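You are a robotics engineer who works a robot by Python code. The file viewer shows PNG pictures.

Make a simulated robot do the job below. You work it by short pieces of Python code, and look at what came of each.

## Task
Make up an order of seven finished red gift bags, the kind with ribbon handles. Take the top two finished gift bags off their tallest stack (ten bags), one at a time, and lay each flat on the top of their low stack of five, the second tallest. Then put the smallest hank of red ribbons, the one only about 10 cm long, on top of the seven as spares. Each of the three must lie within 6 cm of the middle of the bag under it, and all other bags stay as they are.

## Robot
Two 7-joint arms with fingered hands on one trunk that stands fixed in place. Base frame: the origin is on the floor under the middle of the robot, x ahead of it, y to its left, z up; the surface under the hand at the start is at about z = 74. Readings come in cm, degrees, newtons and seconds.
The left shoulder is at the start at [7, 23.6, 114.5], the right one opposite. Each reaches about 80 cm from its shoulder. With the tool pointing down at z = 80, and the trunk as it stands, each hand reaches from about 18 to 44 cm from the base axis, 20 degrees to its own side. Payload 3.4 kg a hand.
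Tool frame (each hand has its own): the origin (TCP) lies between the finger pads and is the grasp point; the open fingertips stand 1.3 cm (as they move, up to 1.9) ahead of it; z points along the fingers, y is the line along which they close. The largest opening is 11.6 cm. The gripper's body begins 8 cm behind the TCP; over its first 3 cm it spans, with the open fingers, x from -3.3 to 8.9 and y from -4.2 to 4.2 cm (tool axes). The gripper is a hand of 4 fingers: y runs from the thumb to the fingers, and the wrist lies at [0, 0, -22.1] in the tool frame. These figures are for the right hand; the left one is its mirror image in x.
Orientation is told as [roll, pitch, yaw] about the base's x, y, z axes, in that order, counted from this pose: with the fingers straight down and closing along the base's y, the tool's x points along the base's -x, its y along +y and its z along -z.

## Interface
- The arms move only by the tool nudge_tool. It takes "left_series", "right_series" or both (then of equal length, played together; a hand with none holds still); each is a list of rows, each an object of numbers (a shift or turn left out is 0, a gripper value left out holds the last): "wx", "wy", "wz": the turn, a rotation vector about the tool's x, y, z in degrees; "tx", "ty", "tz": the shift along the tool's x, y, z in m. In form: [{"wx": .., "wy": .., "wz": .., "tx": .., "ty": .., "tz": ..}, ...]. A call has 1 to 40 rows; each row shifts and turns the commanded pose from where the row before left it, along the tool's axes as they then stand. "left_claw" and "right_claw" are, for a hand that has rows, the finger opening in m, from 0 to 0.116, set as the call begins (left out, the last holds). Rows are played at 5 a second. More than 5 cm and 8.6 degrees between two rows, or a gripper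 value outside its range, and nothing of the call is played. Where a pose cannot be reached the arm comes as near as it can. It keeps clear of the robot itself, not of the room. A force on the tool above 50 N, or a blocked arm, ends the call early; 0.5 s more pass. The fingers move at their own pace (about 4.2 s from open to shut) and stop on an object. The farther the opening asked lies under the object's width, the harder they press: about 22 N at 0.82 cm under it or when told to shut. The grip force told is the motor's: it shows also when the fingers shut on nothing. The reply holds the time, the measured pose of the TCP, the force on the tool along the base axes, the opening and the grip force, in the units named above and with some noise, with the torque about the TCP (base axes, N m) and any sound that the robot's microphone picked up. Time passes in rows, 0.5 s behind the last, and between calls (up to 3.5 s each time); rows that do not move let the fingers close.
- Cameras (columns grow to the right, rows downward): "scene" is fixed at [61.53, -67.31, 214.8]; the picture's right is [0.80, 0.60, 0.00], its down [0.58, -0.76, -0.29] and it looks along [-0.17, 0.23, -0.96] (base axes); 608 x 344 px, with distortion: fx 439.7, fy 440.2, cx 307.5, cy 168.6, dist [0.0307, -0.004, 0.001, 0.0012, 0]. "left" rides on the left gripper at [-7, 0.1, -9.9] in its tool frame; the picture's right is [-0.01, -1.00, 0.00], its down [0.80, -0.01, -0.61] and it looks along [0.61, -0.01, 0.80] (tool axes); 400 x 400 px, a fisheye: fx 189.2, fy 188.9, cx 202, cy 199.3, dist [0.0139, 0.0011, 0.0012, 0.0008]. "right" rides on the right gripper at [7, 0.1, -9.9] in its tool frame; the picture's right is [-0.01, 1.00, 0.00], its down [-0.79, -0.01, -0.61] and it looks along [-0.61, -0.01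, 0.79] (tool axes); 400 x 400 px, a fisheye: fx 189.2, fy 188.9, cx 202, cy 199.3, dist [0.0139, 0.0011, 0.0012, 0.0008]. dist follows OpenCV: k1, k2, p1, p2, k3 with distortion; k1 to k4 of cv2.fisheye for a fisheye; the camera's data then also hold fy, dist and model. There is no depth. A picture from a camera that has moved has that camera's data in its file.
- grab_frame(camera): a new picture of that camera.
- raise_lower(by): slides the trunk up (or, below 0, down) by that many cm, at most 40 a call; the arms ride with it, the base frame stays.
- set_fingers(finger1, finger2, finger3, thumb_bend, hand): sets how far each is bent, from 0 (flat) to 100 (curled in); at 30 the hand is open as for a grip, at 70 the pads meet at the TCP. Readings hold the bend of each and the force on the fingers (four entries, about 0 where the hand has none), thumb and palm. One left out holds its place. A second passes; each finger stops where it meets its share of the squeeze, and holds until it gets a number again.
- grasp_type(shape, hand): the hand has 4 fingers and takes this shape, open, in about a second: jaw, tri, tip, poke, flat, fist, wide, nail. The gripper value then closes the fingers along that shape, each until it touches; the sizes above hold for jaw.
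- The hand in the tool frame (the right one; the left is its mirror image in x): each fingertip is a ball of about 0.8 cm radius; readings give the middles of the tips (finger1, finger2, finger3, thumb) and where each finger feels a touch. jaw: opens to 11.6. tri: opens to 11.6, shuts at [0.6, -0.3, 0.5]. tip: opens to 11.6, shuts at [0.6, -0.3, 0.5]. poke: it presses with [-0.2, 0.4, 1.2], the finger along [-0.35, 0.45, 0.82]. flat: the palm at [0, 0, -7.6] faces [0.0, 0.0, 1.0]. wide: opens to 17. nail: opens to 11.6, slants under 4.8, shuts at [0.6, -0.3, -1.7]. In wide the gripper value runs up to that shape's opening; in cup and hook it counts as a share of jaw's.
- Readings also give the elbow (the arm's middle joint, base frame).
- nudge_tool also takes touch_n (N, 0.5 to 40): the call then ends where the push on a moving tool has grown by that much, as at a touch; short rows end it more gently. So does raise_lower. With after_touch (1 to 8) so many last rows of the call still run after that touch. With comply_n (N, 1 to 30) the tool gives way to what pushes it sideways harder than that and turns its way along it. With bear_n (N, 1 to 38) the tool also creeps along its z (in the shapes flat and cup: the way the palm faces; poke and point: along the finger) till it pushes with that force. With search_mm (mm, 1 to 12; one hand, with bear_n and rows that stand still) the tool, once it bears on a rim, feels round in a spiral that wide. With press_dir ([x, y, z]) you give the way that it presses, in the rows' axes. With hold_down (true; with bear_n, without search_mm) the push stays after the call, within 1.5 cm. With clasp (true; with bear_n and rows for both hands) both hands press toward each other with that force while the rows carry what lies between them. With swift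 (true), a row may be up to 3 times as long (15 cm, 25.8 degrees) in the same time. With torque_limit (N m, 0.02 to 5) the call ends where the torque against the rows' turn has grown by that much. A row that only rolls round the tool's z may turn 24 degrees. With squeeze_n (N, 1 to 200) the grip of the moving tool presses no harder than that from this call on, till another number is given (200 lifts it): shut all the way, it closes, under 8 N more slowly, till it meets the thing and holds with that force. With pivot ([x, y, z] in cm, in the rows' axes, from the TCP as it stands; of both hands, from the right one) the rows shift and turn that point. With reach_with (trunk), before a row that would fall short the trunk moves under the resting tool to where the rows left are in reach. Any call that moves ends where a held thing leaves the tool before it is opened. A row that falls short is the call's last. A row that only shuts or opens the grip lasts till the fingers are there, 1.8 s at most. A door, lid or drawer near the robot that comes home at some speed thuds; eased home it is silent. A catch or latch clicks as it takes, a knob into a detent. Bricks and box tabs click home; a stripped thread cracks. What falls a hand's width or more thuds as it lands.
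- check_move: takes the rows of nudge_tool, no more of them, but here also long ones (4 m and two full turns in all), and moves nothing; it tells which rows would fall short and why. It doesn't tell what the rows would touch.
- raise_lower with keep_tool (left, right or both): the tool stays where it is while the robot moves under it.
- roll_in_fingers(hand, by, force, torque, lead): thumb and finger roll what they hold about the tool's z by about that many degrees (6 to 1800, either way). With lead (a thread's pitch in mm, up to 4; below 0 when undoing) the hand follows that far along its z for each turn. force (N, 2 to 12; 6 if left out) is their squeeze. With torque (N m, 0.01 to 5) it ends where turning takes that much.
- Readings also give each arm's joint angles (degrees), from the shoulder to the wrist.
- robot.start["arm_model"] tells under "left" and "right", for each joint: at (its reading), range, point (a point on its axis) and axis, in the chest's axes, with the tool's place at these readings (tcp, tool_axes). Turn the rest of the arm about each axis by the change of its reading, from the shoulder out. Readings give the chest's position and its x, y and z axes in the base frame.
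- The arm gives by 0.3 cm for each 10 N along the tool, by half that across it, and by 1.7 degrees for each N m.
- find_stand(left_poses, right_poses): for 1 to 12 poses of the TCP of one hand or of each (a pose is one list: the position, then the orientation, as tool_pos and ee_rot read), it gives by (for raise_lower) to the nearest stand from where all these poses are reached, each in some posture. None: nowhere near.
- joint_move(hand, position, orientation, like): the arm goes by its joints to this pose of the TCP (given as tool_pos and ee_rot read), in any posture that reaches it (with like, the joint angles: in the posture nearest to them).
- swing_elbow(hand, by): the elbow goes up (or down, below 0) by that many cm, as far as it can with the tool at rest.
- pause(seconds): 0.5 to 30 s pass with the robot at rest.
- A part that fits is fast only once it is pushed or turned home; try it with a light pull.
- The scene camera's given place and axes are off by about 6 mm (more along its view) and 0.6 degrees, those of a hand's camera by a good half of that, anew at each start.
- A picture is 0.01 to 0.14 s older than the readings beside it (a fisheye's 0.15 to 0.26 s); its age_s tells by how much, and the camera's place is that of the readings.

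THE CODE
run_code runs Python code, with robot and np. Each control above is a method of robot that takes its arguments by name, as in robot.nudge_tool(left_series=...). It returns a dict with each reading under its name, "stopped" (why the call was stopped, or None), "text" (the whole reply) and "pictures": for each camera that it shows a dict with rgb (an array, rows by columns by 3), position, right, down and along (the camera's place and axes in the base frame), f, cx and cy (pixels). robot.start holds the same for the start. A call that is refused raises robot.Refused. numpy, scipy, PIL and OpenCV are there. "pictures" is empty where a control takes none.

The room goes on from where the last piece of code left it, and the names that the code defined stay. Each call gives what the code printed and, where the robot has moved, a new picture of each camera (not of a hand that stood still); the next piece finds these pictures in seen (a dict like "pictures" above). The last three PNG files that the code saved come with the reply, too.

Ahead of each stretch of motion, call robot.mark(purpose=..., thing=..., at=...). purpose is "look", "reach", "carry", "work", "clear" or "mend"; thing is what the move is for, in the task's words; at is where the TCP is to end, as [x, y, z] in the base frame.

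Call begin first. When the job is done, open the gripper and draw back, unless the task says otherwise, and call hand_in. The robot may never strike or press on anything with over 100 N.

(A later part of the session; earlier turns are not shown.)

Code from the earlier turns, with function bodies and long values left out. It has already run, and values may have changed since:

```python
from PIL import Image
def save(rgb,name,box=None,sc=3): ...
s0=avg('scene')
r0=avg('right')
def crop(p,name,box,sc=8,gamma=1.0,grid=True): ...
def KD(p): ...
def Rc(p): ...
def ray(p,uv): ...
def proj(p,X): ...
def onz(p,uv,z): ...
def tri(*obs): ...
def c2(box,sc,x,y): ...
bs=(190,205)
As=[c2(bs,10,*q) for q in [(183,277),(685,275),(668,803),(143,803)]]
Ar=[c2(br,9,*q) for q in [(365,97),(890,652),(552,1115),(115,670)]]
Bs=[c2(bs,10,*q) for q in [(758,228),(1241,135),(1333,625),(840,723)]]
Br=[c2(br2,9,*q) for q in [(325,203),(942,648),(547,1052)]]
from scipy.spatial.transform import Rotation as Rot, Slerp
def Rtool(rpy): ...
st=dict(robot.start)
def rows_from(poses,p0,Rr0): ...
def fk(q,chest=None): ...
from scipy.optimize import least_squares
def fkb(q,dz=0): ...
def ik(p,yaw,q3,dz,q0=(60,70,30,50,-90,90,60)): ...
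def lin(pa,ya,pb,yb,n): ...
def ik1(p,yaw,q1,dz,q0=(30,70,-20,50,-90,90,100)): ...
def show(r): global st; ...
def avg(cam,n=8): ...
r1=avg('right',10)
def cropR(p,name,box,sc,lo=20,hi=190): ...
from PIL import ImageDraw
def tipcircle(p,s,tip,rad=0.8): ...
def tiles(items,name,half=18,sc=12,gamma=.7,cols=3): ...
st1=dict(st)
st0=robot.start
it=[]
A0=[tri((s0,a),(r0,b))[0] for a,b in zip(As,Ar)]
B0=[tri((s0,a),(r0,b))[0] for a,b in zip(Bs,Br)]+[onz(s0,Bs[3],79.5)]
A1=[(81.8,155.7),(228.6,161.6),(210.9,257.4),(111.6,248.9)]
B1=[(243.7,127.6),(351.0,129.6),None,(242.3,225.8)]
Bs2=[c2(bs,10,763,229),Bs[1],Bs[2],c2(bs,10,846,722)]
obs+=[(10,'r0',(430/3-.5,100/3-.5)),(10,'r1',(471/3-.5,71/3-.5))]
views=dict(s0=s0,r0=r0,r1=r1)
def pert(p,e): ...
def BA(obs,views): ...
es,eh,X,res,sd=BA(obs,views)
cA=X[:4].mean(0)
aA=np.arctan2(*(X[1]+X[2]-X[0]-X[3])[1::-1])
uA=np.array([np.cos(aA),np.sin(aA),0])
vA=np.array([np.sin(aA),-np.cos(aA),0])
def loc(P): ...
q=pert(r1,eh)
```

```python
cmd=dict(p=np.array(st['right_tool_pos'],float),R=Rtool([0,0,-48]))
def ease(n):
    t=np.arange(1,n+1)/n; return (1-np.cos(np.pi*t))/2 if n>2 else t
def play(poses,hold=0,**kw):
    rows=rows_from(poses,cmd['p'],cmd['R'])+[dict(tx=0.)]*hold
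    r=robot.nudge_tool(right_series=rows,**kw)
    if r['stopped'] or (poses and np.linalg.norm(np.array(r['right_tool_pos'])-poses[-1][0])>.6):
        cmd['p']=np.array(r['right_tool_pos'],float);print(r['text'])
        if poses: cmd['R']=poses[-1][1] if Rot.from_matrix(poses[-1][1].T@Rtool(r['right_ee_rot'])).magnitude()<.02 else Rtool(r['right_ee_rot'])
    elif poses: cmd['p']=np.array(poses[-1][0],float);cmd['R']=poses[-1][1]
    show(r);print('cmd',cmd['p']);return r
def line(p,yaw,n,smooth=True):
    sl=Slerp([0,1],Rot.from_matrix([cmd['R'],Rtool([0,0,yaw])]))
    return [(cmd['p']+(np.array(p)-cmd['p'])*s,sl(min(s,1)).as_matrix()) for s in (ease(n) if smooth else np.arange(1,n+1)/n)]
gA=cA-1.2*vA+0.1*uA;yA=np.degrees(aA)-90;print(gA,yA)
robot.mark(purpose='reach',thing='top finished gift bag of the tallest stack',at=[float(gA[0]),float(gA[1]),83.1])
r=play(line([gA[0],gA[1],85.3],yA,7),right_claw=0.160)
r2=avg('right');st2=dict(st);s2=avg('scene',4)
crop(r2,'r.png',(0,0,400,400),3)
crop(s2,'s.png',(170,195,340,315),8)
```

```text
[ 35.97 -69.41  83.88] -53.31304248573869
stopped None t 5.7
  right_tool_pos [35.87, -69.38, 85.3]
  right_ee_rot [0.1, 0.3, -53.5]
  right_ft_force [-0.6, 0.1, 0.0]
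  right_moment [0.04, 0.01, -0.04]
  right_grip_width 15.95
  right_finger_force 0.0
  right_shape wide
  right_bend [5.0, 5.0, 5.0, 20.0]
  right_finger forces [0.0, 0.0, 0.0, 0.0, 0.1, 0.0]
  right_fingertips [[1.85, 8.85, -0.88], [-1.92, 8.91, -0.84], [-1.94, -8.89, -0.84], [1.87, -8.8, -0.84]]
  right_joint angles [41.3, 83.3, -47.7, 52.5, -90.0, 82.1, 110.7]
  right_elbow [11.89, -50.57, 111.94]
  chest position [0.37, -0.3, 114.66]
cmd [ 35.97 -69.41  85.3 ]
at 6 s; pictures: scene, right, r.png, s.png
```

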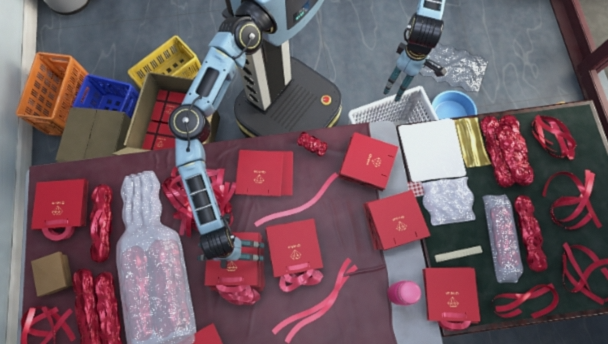

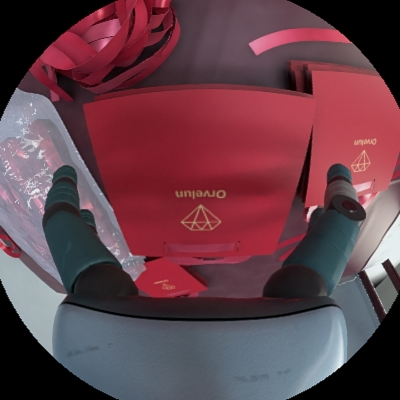

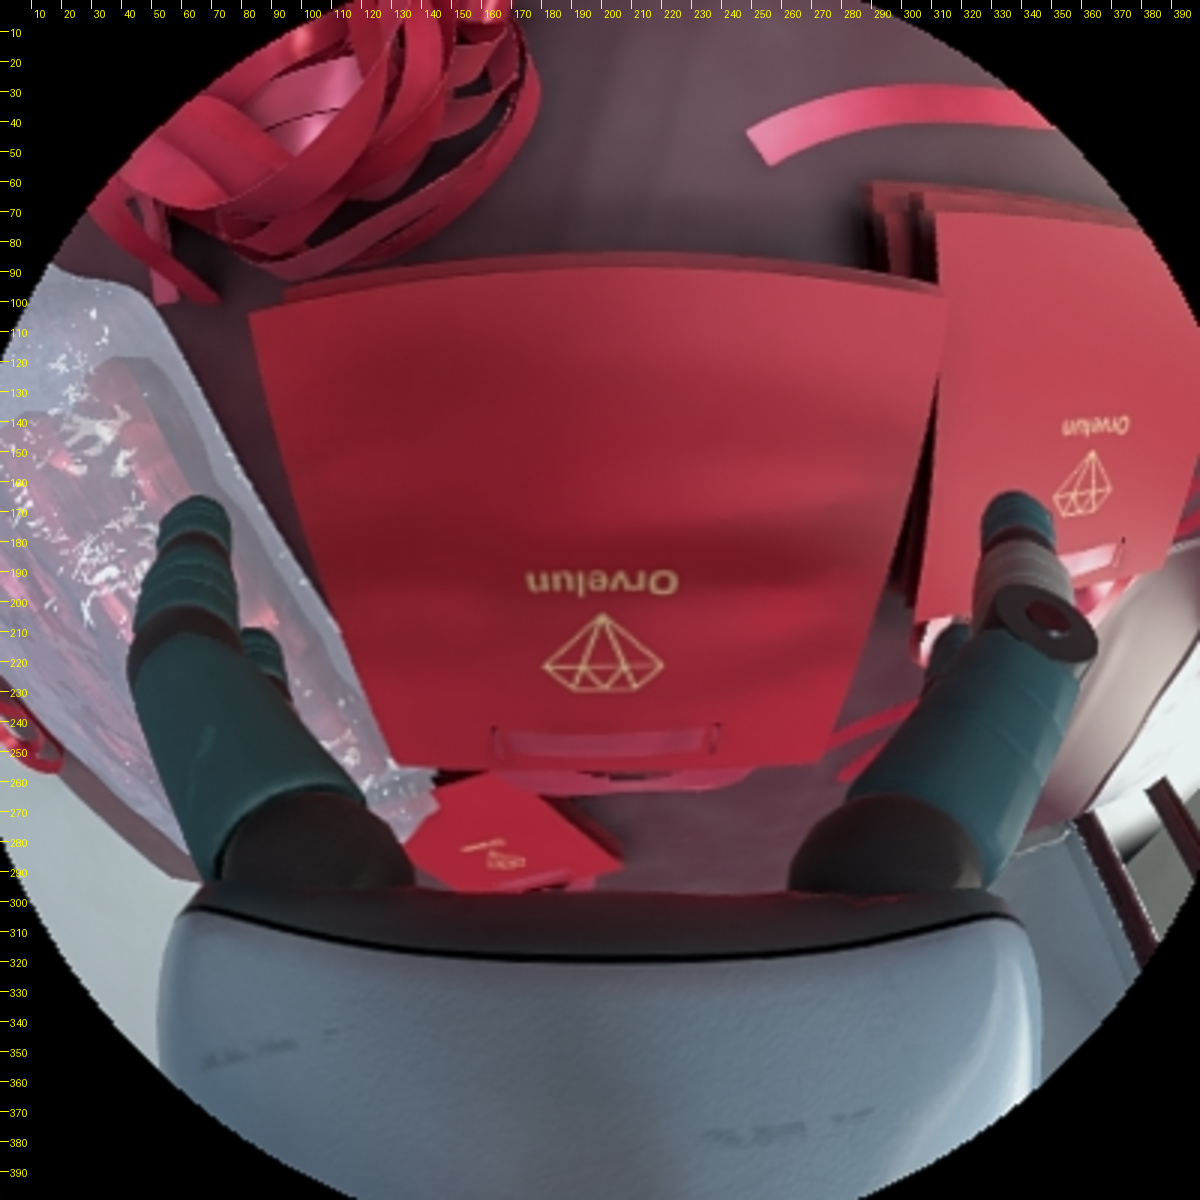

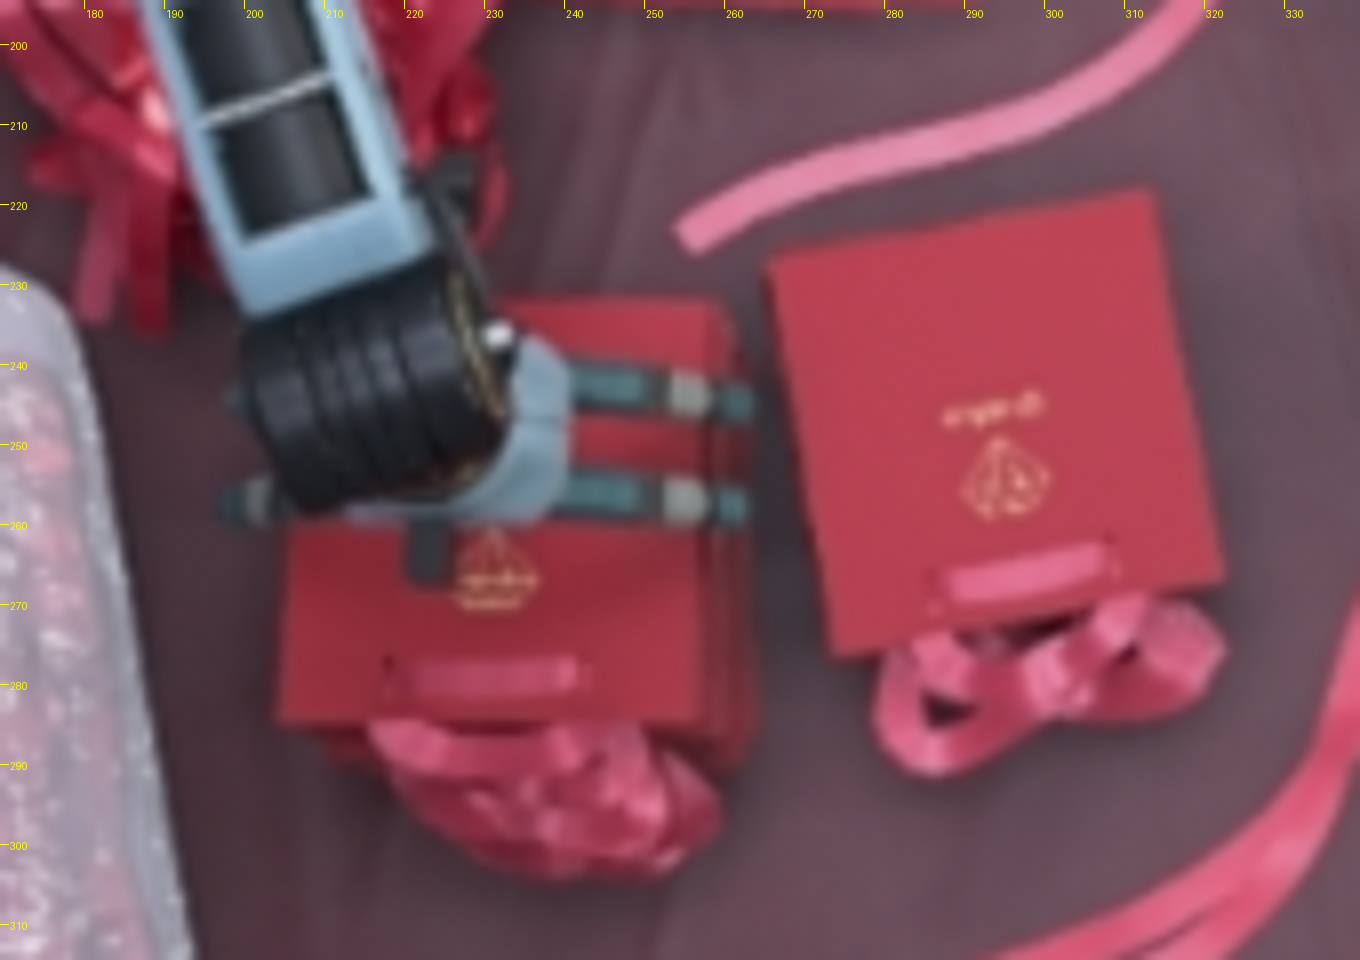

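```python
views['r2']=r2
q=pert(r2,eh)
tiles([(r2,proj(q,P),[proj(q,P)]) for P in list(X[[0,1,2,3,4,7,9]])],'b.png',half=12,sc=14,gamma=1,cols=4)
print([proj(q,P) for P in X[[0,1,2,3,4,7,9]]])
def intool(p,s,uv,x):
    o,d=ray(p,uv);R=Rtool(s['right_ee_rot']);o=R.T@(o-s['right_tool_pos']);d=R.T@d
    return o+d*(x-o[0])/d[0]
for x in (2.9,3.1,3.3): print('knuckle wide',intool(r2,st2,(348.5,205.5),x),'jaw',intool(r0,st0,(326,196),x))
crop(r2,'r.png',(270,150,390,300),8,.7)
crop(s0,'s.png',(370,40,450,110),12,.7)
```

```text
[array([ 80.28, 101.68]), array([313.55,  96.28]), array([271.36, 251.85]), array([129.54, 253.13]), array([308.75,  67.33]), array([302.74, 206.34]), array([250.49,  47.29])]
knuckle wide [ 2.9   6.17 -5.19] jaw [ 2.9   5.3  -4.34]
knuckle wide [ 3.1   5.87 -5.43] jaw [ 3.1   5.05 -4.61]
knuckle wide [ 3.3   5.58 -5.67] jaw [ 3.3   4.79 -4.88]
at 6 s; pictures: b.png, r.png, s.png
```

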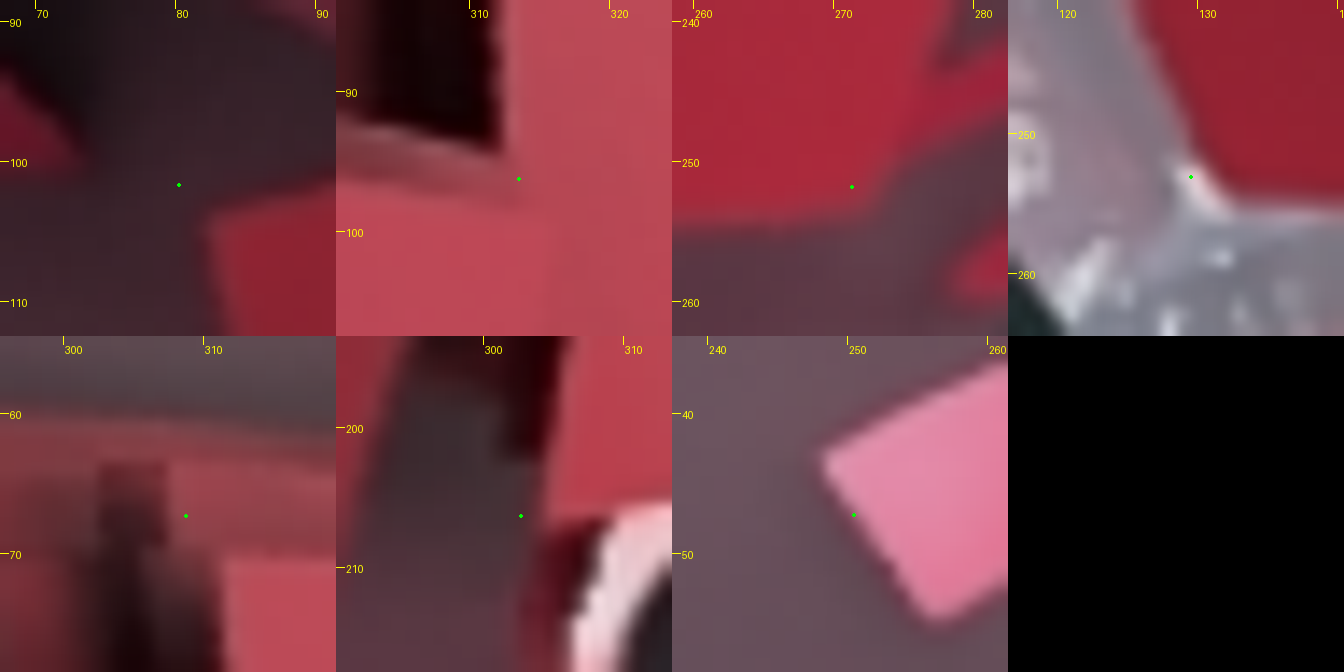

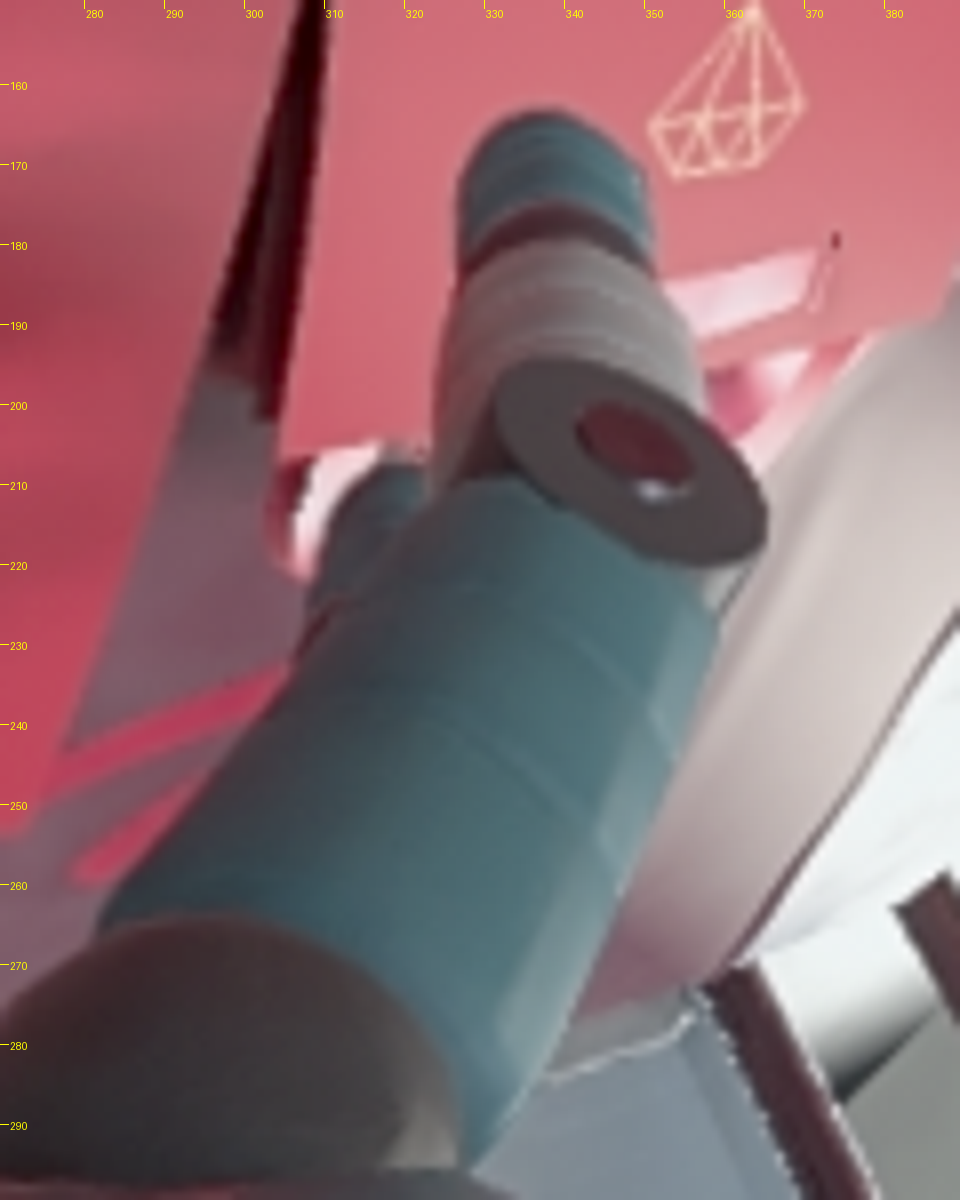

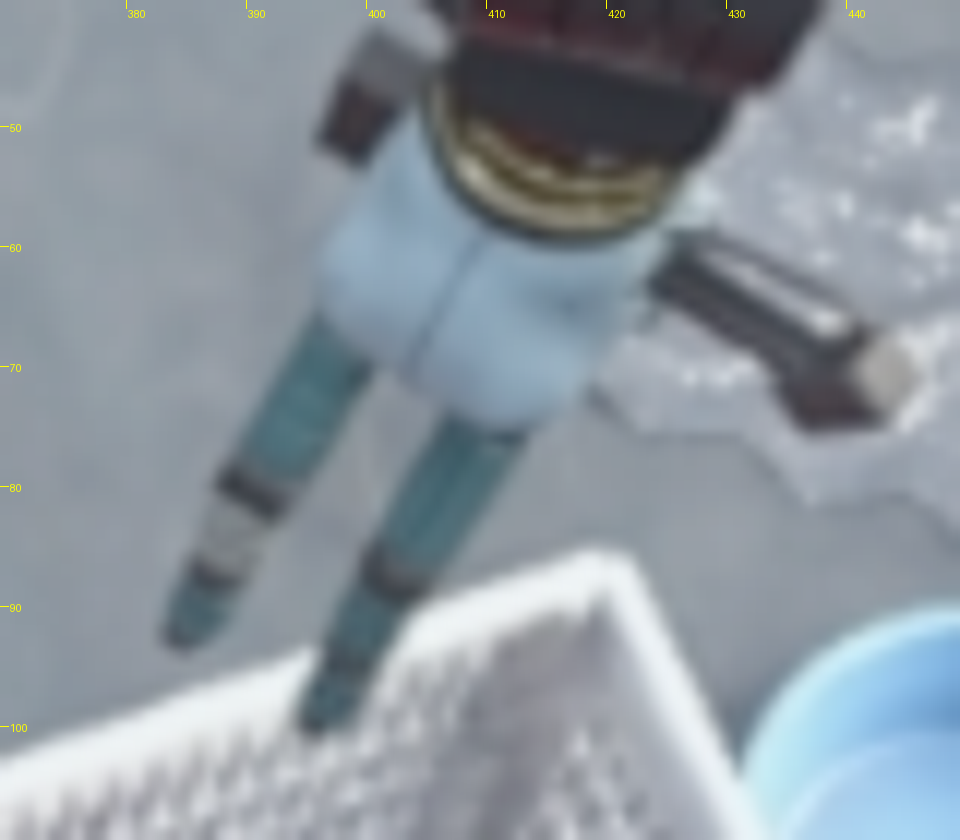

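```python
obs2=obs+[(0,'r2',(82.0,103.9)),(1,'r2',(315.6,98.8)),(2,'r2',(272.7,253.6)),(3,'r2',(131.9,254.5)),(4,'r2',(311.3,69.9)),(7,'r2',(304.3,206.8)),(9,'r2',(252.2,49.2))]
def BA(obs,views):
    n=max(o[0] for o in obs)+1;hv=[k for k in views if k[0]=='r'];m=12+6*len(hv)
    X0=np.array([tri(*[(views[v],uv) for j,v,uv in obs if j==i])[0] for i in range(n)])
    def VV(x): return {k:pert(p,x[:6] if k[0]=='s' else x[6:12]+x[12+6*hv.index(k):18+6*hv.index(k)]) for k,p in views.items()}
    def f(x):
        V=VV(x);X=x[m:].reshape(-1,3)
        return np.r_[np.concatenate([(proj(V[v],X[i])-uv)/.4 for i,v,uv in obs]),x[:6]/[.5,.5,1,.5,.5,.5],x[6:12]/[.12,.15,.12,.3,.3,.3],x[12:m]/np.tile([.06,.06,.06,.15,.15,.15],len(hv))]
    r=least_squares(f,np.r_[np.zeros(m),X0.ravel()])
    sd=np.sqrt(np.diag(np.linalg.inv(r.jac.T@r.jac)))
    return r.x[:m].reshape(-1,6),VV(r.x),r.x[m:].reshape(-1,3),r,sd[m:].reshape(-1,3)
E,V,X,res,sd=BA(obs2,views);print(E,res.cost);print(np.c_[X,sd]);es,eh=E[0],E[1]
for o in (0,4): print([round(np.linalg.norm(X[o+i]-X[o+(i+1)%4]),2) for i in range(4)],X[o:o+4].mean(0),np.degrees(np.arctan2(*(X[o+1]+X[o+2]-X[o]-X[o+3])[1::-1])))
# camera in the tool frame (mean of readings)
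Ts=[(Rtool(s['right_ee_rot']).T@(p['position']-s['right_tool_pos']),Rtool(s['right_ee_rot']).T@Rc(p)) for p,s in ((r0,st0),(r1,st1),(r2,st2))]
camT=dict(r2);camT['position']=np.array([7,.1,-9.87]);Rm=Rot.from_matrix([t[1] for t in Ts]).mean().as_matrix();camT['right'],camT['down'],camT['along']=Rm.T
print([t[0] for t in Ts],Rm.round(4).tolist())
camT=pert(camT,eh)
for zt in (1.2,1.4,1.6):
    C=np.array([onz(camT,o[2],zt) for o in obs2[-7:-3]]);print(zt,C.round(2).tolist(),[round(np.linalg.norm(C[i]-C[(i+1)%4]),2) for i in range(4)])
```

```text
[[-0.02  0.07 -0.09  0.07  0.21 -0.11]
 [ 0.02  0.02  0.01 -0.17  0.05 -0.15]
 [ 0.   -0.01 -0.    0.01 -0.03  0.04]
 [ 0.04  0.05  0.02 -0.08  0.12 -0.06]
 [-0.04 -0.04 -0.01  0.03 -0.08 -0.02]] 11.88983436628776
[[ 26.25 -68.97  83.95   0.13   0.14   0.19]
 [ 38.15 -60.02  83.9    0.14   0.13   0.17]
 [ 47.26 -72.06  83.95   0.19   0.18   0.18]
 [ 35.33 -81.01  83.97   0.16   0.22   0.2 ]
 [ 38.34 -57.08  79.52   0.14   0.13   0.19]
 [ 48.37 -45.93  79.43   0.2    0.16   0.23]
 [ 59.52 -56.11  79.69   0.24   0.2    0.26]
 [ 49.53 -67.14  79.53   0.2    0.18   0.21]
 [ 37.72 -43.03  74.6    0.17   0.15   0.28]
 [ 34.17 -58.1   74.21   0.14   0.13   0.23]
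 [ 22.32 -54.18  74.72   0.14   0.12   0.32]]
[np.float64(14.89), np.float64(15.1), np.float64(14.92), np.float64(15.07)] [ 36.75 -70.52  83.94] 36.9106506681615
[np.float64(15.0), np.float64(15.09), np.float64(14.88), np.float64(15.05)] [ 48.94 -56.57  79.54] 47.932940876758856
[array([ 6.97,  0.13, -9.83]), array([ 7.07,  0.11, -9.78]), array([ 6.88,  0.29, -9.92])] [[-0.0092, -0.7947, -0.6069], [1.0, -0.0069, -0.0062], [0.0007, -0.607, 0.7947]]
1.2 [[6.12, -7.48, 1.2], [6.26, 7.1, 1.2], [-8.72, 7.37, 1.2], [-8.81, -7.37, 1.2]] [np.float64(14.57), np.float64(14.98), np.float64(14.73), np.float64(14.93)]
1.4 [[6.1, -7.61, 1.4], [6.25, 7.22, 1.4], [-9.0, 7.5, 1.4], [-9.1, -7.5, 1.4]] [np.float64(14.84), np.float64(15.25), np.float64(15.0), np.float64(15.2)]
1.6 [[6.09, -7.75, 1.6], [6.23, 7.35, 1.6], [-9.28, 7.63, 1.6], [-9.38, -7.64, 1.6]] [np.float64(15.1), np.float64(15.52), np.float64(15.27), np.float64(15.47)]
at 6 s; pictures: none, as the robot has not moved
```

```python
yA=-53.0
r=play(line([gA[0],gA[1],83.2],yA,4),touch_n=4)
if not r['stopped']:
    r=play([],hold=3,right_claw=0.141,squeeze_n=6)
r3=avg('right',4);crop(r3,'r.png',(0,0,400,400),3)
print(r['text'])
```

```text
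stopped None t 7.2
  right_tool_pos [35.82, -69.28, 83.27]
  right_ee_rot [0.2, -0.1, -52.9]
  right_ft_force [0.6, 0.4, -0.6]
  right_moment [-0.02, -0.01, 0.01]
  right_grip_width 15.95
  right_finger_force 0.1
  right_shape wide
  right_bend [5.0, 5.0, 5.0, 20.0]
  right_finger forces [0.1, 0.1, 0.0, 0.0, 0.0, 0.1]
  right_fingertips [[1.85, 8.85, -0.88], [-1.92, 8.91, -0.84], [-1.94, -8.89, -0.84], [1.87, -8.8, -0.84]]
  right_joint angles [39.0, 82.5, -48.6, 52.0, -88.8, 78.8, 110.1]
  right_elbow [12.05, -50.5, 111.36]
  chest position [0.38, -0.3, 114.66]
cmd [ 35.97 -69.41  83.2 ]
stopped None t 8.3
  right_tool_pos [35.84, -69.24, 83.29]
  right_ee_rot [0.2, -0.2, -52.9]
  right_ft_force [0.4, 1.3, 0.7]
  right_mean force [-0.05, -0.02, 0.59]
  right_moment [0.01, -0.02, -0.01]
  right_grip_width 14.5
  right_finger_force 6.3
  right_shape wide
  right_bend [15.0, 15.0, 16.0, 32.0]
  right_finger forces [2.8, 2.8, 2.7, 0.0, 2.8, 0.1]
  right_fingertips [[1.94, 8.01, -0.41], [-1.92, 8.01, -0.33], [-1.92, -7.92, -0.41], [1.91, -7.88, -0.39]]
  right_touch [[1.9, 7.16, -0.55], [-1.91, 7.27, -0.68], [-1.94, -7.22, -0.65], [1.87, -7.14, -0.55]]
  right_joint angles [39.0, 82.5, -48.6, 52.1, -88.8, 78.8, 110.2]
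  right_elbow [12.05, -50.5, 111.36]
  chest position [0.37, -0.28, 114.66]
cmd [ 35.97 -69.41  83.2 ]
time: 8.3
left_tool_pos: [47.45, -1.47, 103.66]
left_ee_rot: [0.0, 0.0, 0.0]
left_ft_force: [0.3, 0.3, 0.2]
left_mean force: [0.05, -0.22, -0.05]
left_moment: [0.0, 0.0, 0.0]
left_grip_width: 11.57
left_finger_force: 0.1
left_shape: jaw
left_bend: [30.0, 30.0, 30.0, 30.0]
left_finger forces: [0.1, 0.0, 0.0, 0.1, 0.0, 0.0]
left_fingertips: [[-1.95, 6.66, 0.57], [1.93, 6.57, 0.47], [1.82, -6.54, 0.47], [-1.83, -6.64, 0.49]]
left_joint angles: [93.0, 8.4, -73.2, 77.5, -90.8, 107.5, -20.5]
left_elbow: [34.7, 24.72, 117.06]
right_tool_pos: [35.84, -69.24, 83.29]
right_ee_rot: [0.2, -0.2, -52.9]
right_ft_force: [0.4, 1.3, 0.7]
right_mean force: [-0.05, -0.02, 0.59]
right_moment: [0.01, -0.02, -0.01]
right_grip_width: 14.5
right_finger_force: 6.3
right_shape: wide
right_bend: [15.0, 15.0, 16.0, 32.0]
right_finger forces: [2.8, 2.8, 2.7, 0.0, 2.8, 0.1]
right_fingertips: [[1.94, 8.01, -0.41], [-1.92, 8.01, -0.33], [-1.92, -7.92, -0.41], [1.91, -7.88, -0.39]]
right_touch: [[1.9, 7.16, -0.55], [-1.91, 7.27, -0.68], [-1.94, -7.22, -0.65], [1.87, -7.14, -0.55]]
right_joint angles: [39.0, 82.5, -48.6, 52.1, -88.8, 78.8, 110.2]
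right_elbow: [12.05, -50.5, 111.36]
right joints allow a turn about the tool's z of: [60.0, -280.0]
trunk travel left (down, up): [-65.2, 28.8]
chest position: [0.37, -0.28, 114.66]
chest axes: [[1.0, 0.0, -0.0024], [0.0, 1.0, 0.002], [0.0024, -0.002, 1.0]]
at 8 s; pictures: scene, right, r.png
```

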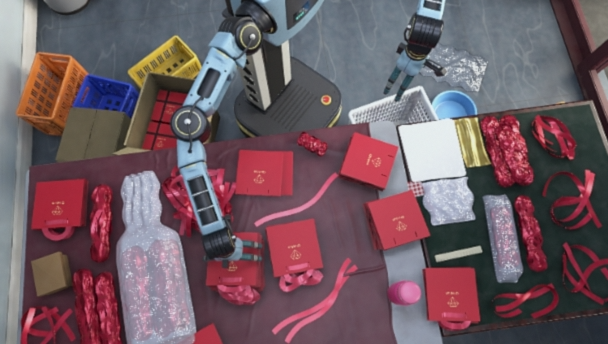

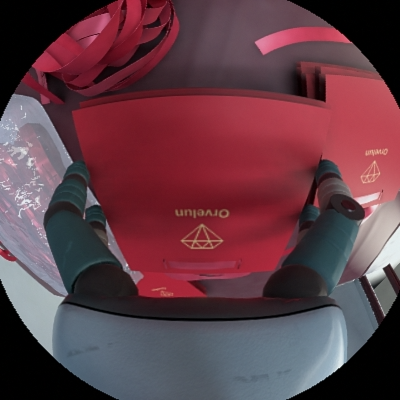

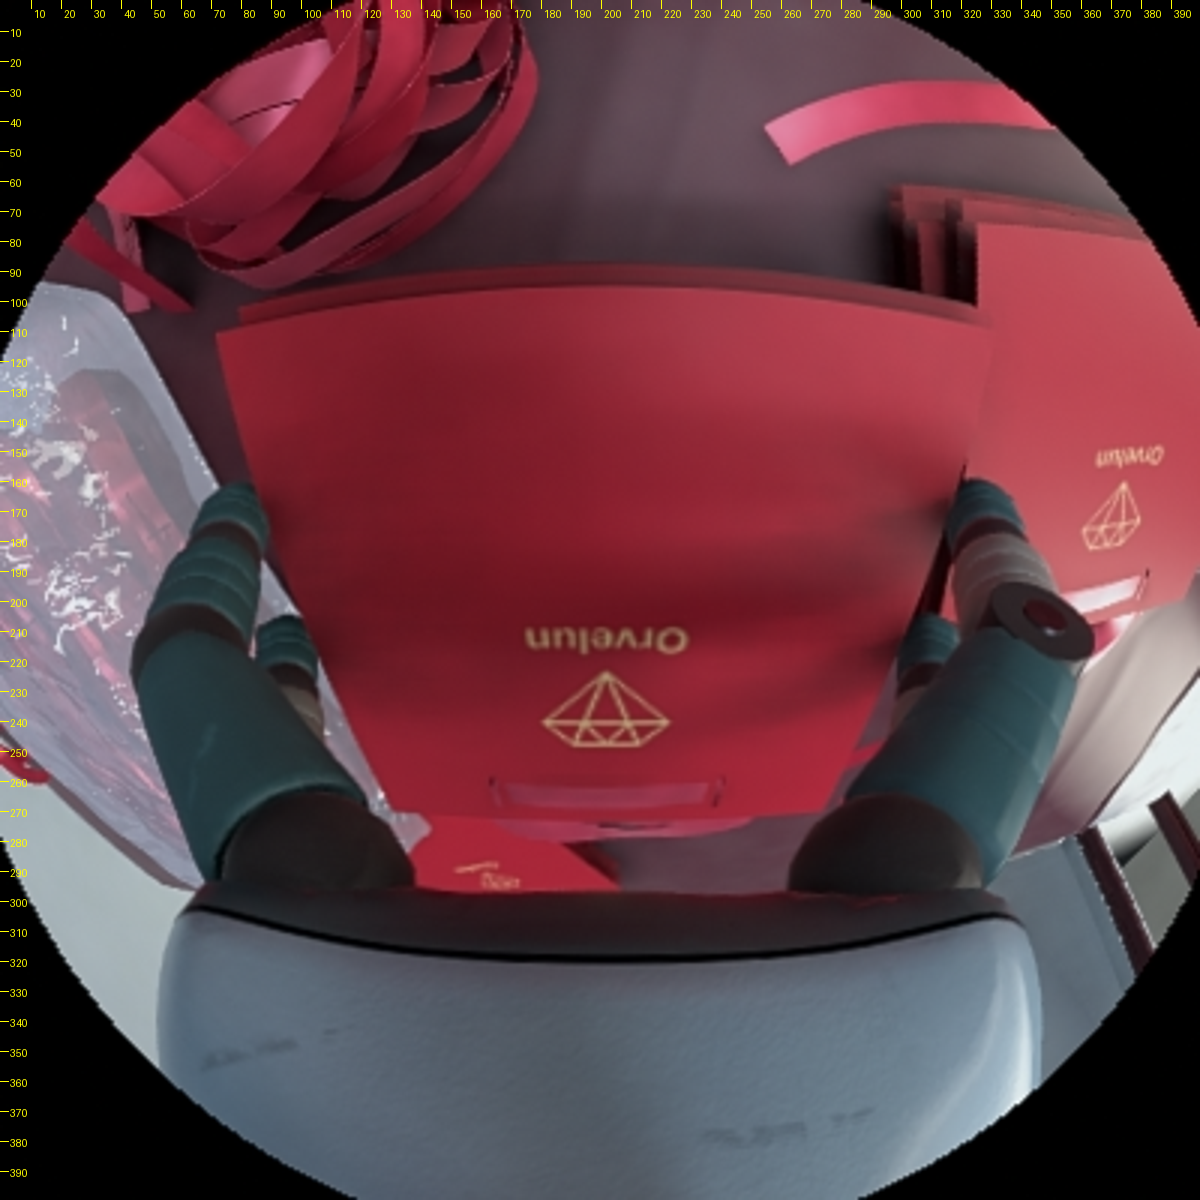

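```python
cB=X[4:8].mean(0);aB=np.radians(47.9);uB=np.array([np.cos(aB),np.sin(aB),0]);vB=np.array([np.sin(aB),-np.cos(aB),0])
gB=cB-1.4*vB+0.3*uB;yB=47.9-90
robot.mark(purpose='carry',thing='first finished gift bag',at=[float(gB[0]),float(gB[1]),79.7])
r=play(line([gA[0],gA[1],86],yA,5))
r4=avg('right',4);s4=avg('scene',4);crop(r4,'r.png',(0,0,400,400),3)
crop(s4,'s.png',(170,195,340,315),8)
for x in (-1.9,1.9):
    for y in (8.0,8.8): print(loc(gB-y*uB+x*vB))
```

```text
stopped None t 9.9
  right_tool_pos [35.79, -69.21, 85.99]
  right_ee_rot [0.2, -0.1, -52.9]
  right_ft_force [1.1, 0.0, -0.4]
  right_moment [-0.02, -0.01, -0.03]
  right_grip_width 14.15
  right_finger_force 3.5
  right_shape wide
  right_bend [18.0, 18.0, 18.0, 32.0]
  right_finger forces [0.9, 0.7, 0.7, 0.1, 1.1, 0.0]
  right_fingertips [[1.94, 7.67, -0.32], [-1.95, 7.72, -0.18], [-1.82, -7.74, -0.28], [1.89, -7.7, -0.22]]
  right_touch [[1.89, 6.95, -0.51], [-1.9, 6.88, -0.52], [-1.9, -6.91, -0.48], [1.84, -6.79, -0.55]]
  right_joint angles [40.8, 84.8, -47.4, 54.6, -89.4, 82.1, 111.1]
  right_elbow [11.42, -50.65, 112.53]
  chest position [0.37, -0.3, 114.66]
cmd [ 35.97 -69.41  86.  ]
[ 9.98 -5.49 79.54]
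[ 9.19 -5.33 79.54]
[10.72 -1.76 79.54]
[ 9.93 -1.6  79.54]
at 10 s; pictures: scene, right, r.png, s.png
```

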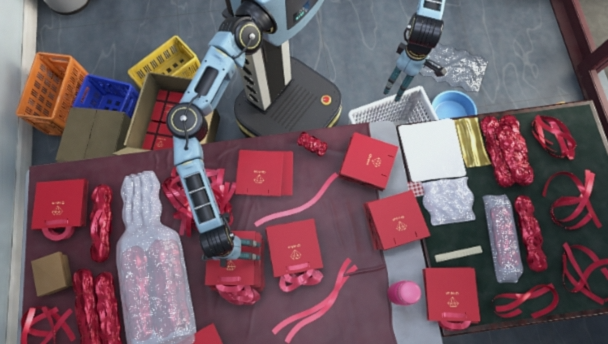

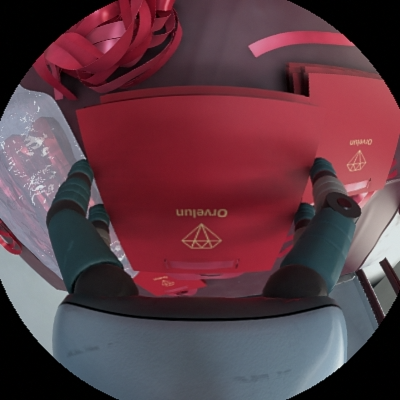

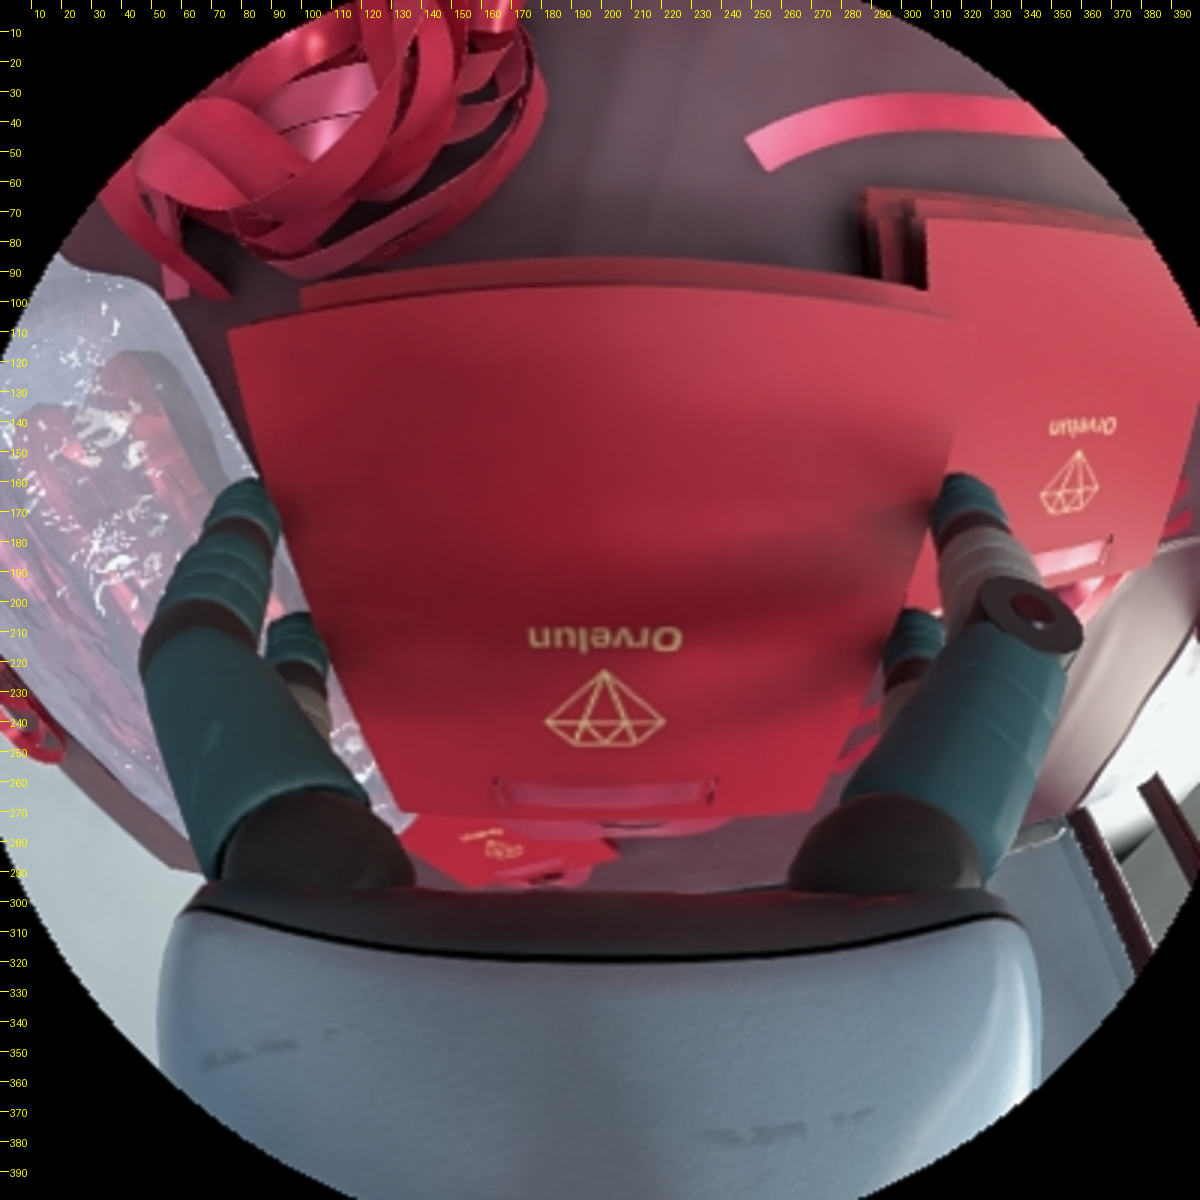

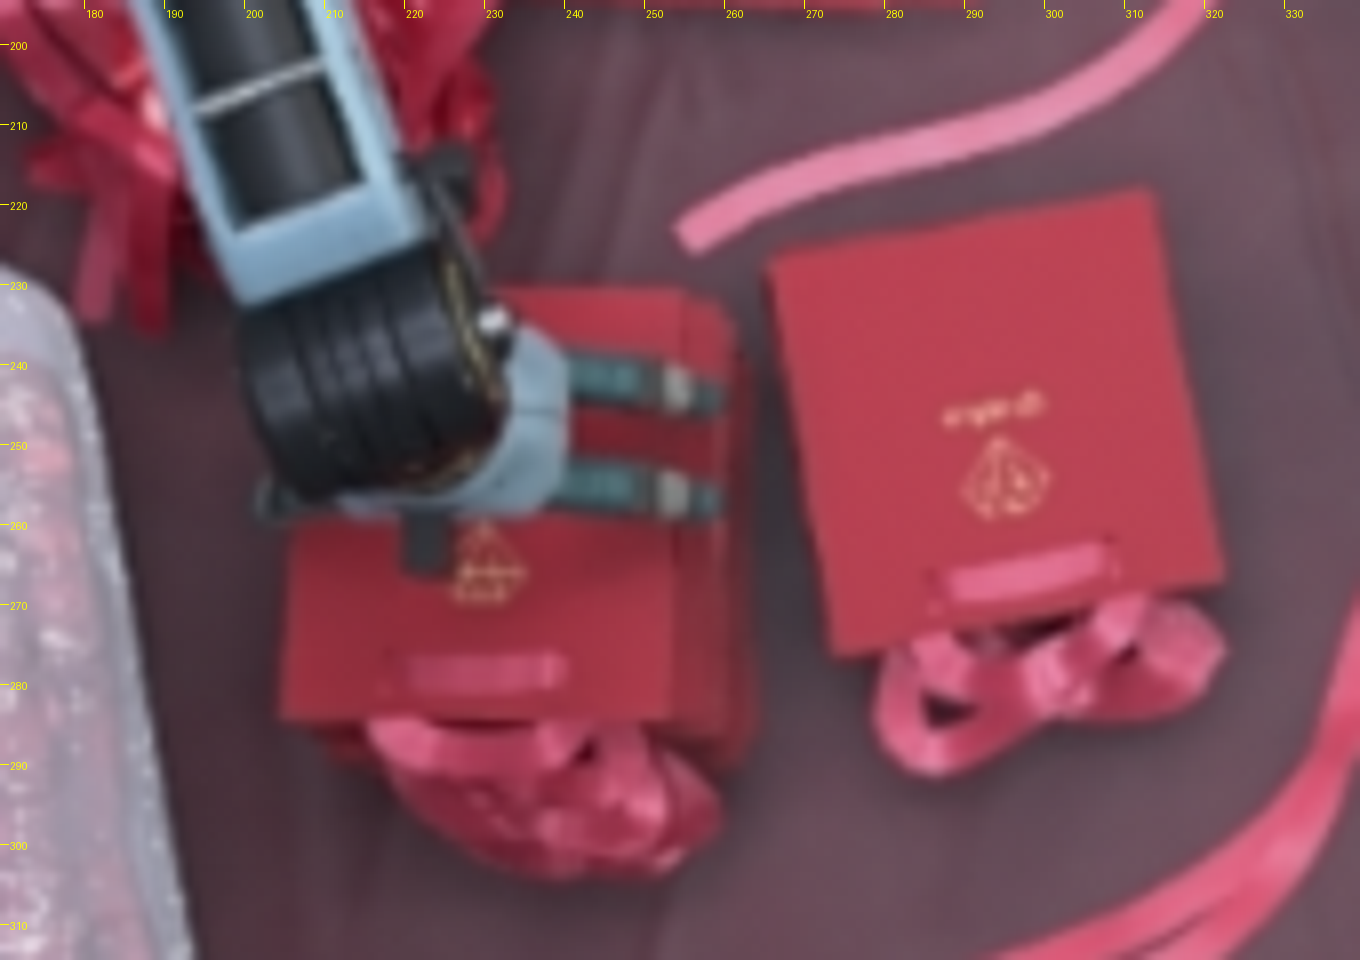

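```python
gB=cB-1.2*vB+0.45*uB
def arc(p,yaw,n,zf):
    ps=line(p,yaw,n);return [(np.array([q[0],q[1],zf((i+1)/n)]),R) for i,(q,R) in enumerate(ps)]
ps=arc([gB[0],gB[1],85],yB,10,lambda t:86-2.2*max(0,(t-.6)/.4)**2)
RB=Rtool([0,0,yB])
ps+=[(np.array([gB[0],gB[1],z]),RB) for z in (82.7,81.8,81.2)]
print(robot.check_move(right_series=rows_from(ps+[(np.array([gB[0],gB[1],79.6]),RB)],cmd['p'],cmd['R']))['text'])
r=play(ps)
r5=avg('right',4);s5=avg('scene',6);crop(r5,'r.png',(0,0,400,400),3);st5=dict(st)
crop(s5,'s.png',(170,195,340,315),8)
```

```text
every row is in reach
right fingertips at the last pose, as now bent (base frame): [[51.9, -48.2, 80.0], [54.7, -50.8, 79.9], [44.4, -62.2, 80.0], [41.6, -59.7, 79.9]]
time: 10.8
left_tool_pos: [47.47, -1.46, 103.65]
left_ee_rot: [0.0, 0.0, 0.0]
left_ft_force: [1.0, 0.0, 0.8]
left_moment: [-0.02, -0.04, 0.0]
left_grip_width: 11.57
left_finger_force: 0.0
left_shape: jaw
left_bend: [30.0, 30.0, 30.0, 30.0]
left_finger forces: [0.1, 0.1, 0.0, 0.0, 0.1, 0.0]
left_fingertips: [[-1.95, 6.66, 0.57], [1.93, 6.57, 0.47], [1.82, -6.54, 0.47], [-1.83, -6.64, 0.49]]
left_joint angles: [93.0, 8.4, -73.1, 77.6, -90.8, 107.5, -20.5]
left_elbow: [34.7, 24.72, 117.06]
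right_tool_pos: [36.69, -68.03, 86.2]
right_ee_rot: [0.0, 0.0, -52.1]
right_ft_force: [0.3, 0.1, 0.2]
right_moment: [-0.04, 0.01, 0.0]
right_grip_width: 13.95
right_finger_force: 0.1
right_shape: wide
right_bend: [17.0, 17.0, 17.0, 31.0]
right_finger forces: [0.1, 0.1, 0.0, 0.0, 0.0, 0.1]
right_fingertips: [[1.88, 7.81, -0.34], [-1.96, 7.79, -0.22], [-1.88, -7.8, -0.32], [1.85, -7.89, -0.33]]
right_joint angles: [41.4, 84.1, -47.2, 56.5, -90.6, 82.8, 112.8]
right_elbow: [11.53, -50.67, 111.99]
right joints allow a turn about the tool's z of: [60.0, -280.0]
trunk travel left (down, up): [-65.3, 28.7]
chest position: [0.39, -0.28, 114.66]
chest axes: [[1.0, 0.0, -0.0027], [0.0, 1.0, 0.002], [0.0027, -0.002, 1.0]]
stopped in row 2 (right hand): the held thing left the tool; the commanded pose is now the measured one
stopped stopped in row 2 (right hand): the held thing left the tool; the commanded pose is now the measured one t 10.8
  right_tool_pos [36.69, -68.03, 86.2]
  right_ee_rot [0.0, 0.0, -52.1]
  right_ft_force [0.3, 0.1, 0.2]
  right_moment [-0.04, 0.01, 0.0]
  right_grip_width 13.95
  right_finger_force 0.1
  right_shape wide
  right_bend [17.0, 17.0, 17.0, 31.0]
  right_finger forces [0.1, 0.1, 0.0, 0.0, 0.0, 0.1]
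  right_fingertips [[1.88, 7.81, -0.34], [-1.96, 7.79, -0.22], [-1.88, -7.8, -0.32], [1.85, -7.89, -0.33]]
  right_joint angles [41.4, 84.1, -47.2, 56.5, -90.6, 82.8, 112.8]
  right_elbow [11.53, -50.67, 111.99]
  chest position [0.39, -0.28, 114.66]
cmd [ 36.69 -68.03  86.2 ]
at 11 s; pictures: scene, right, r.png, s.png
```

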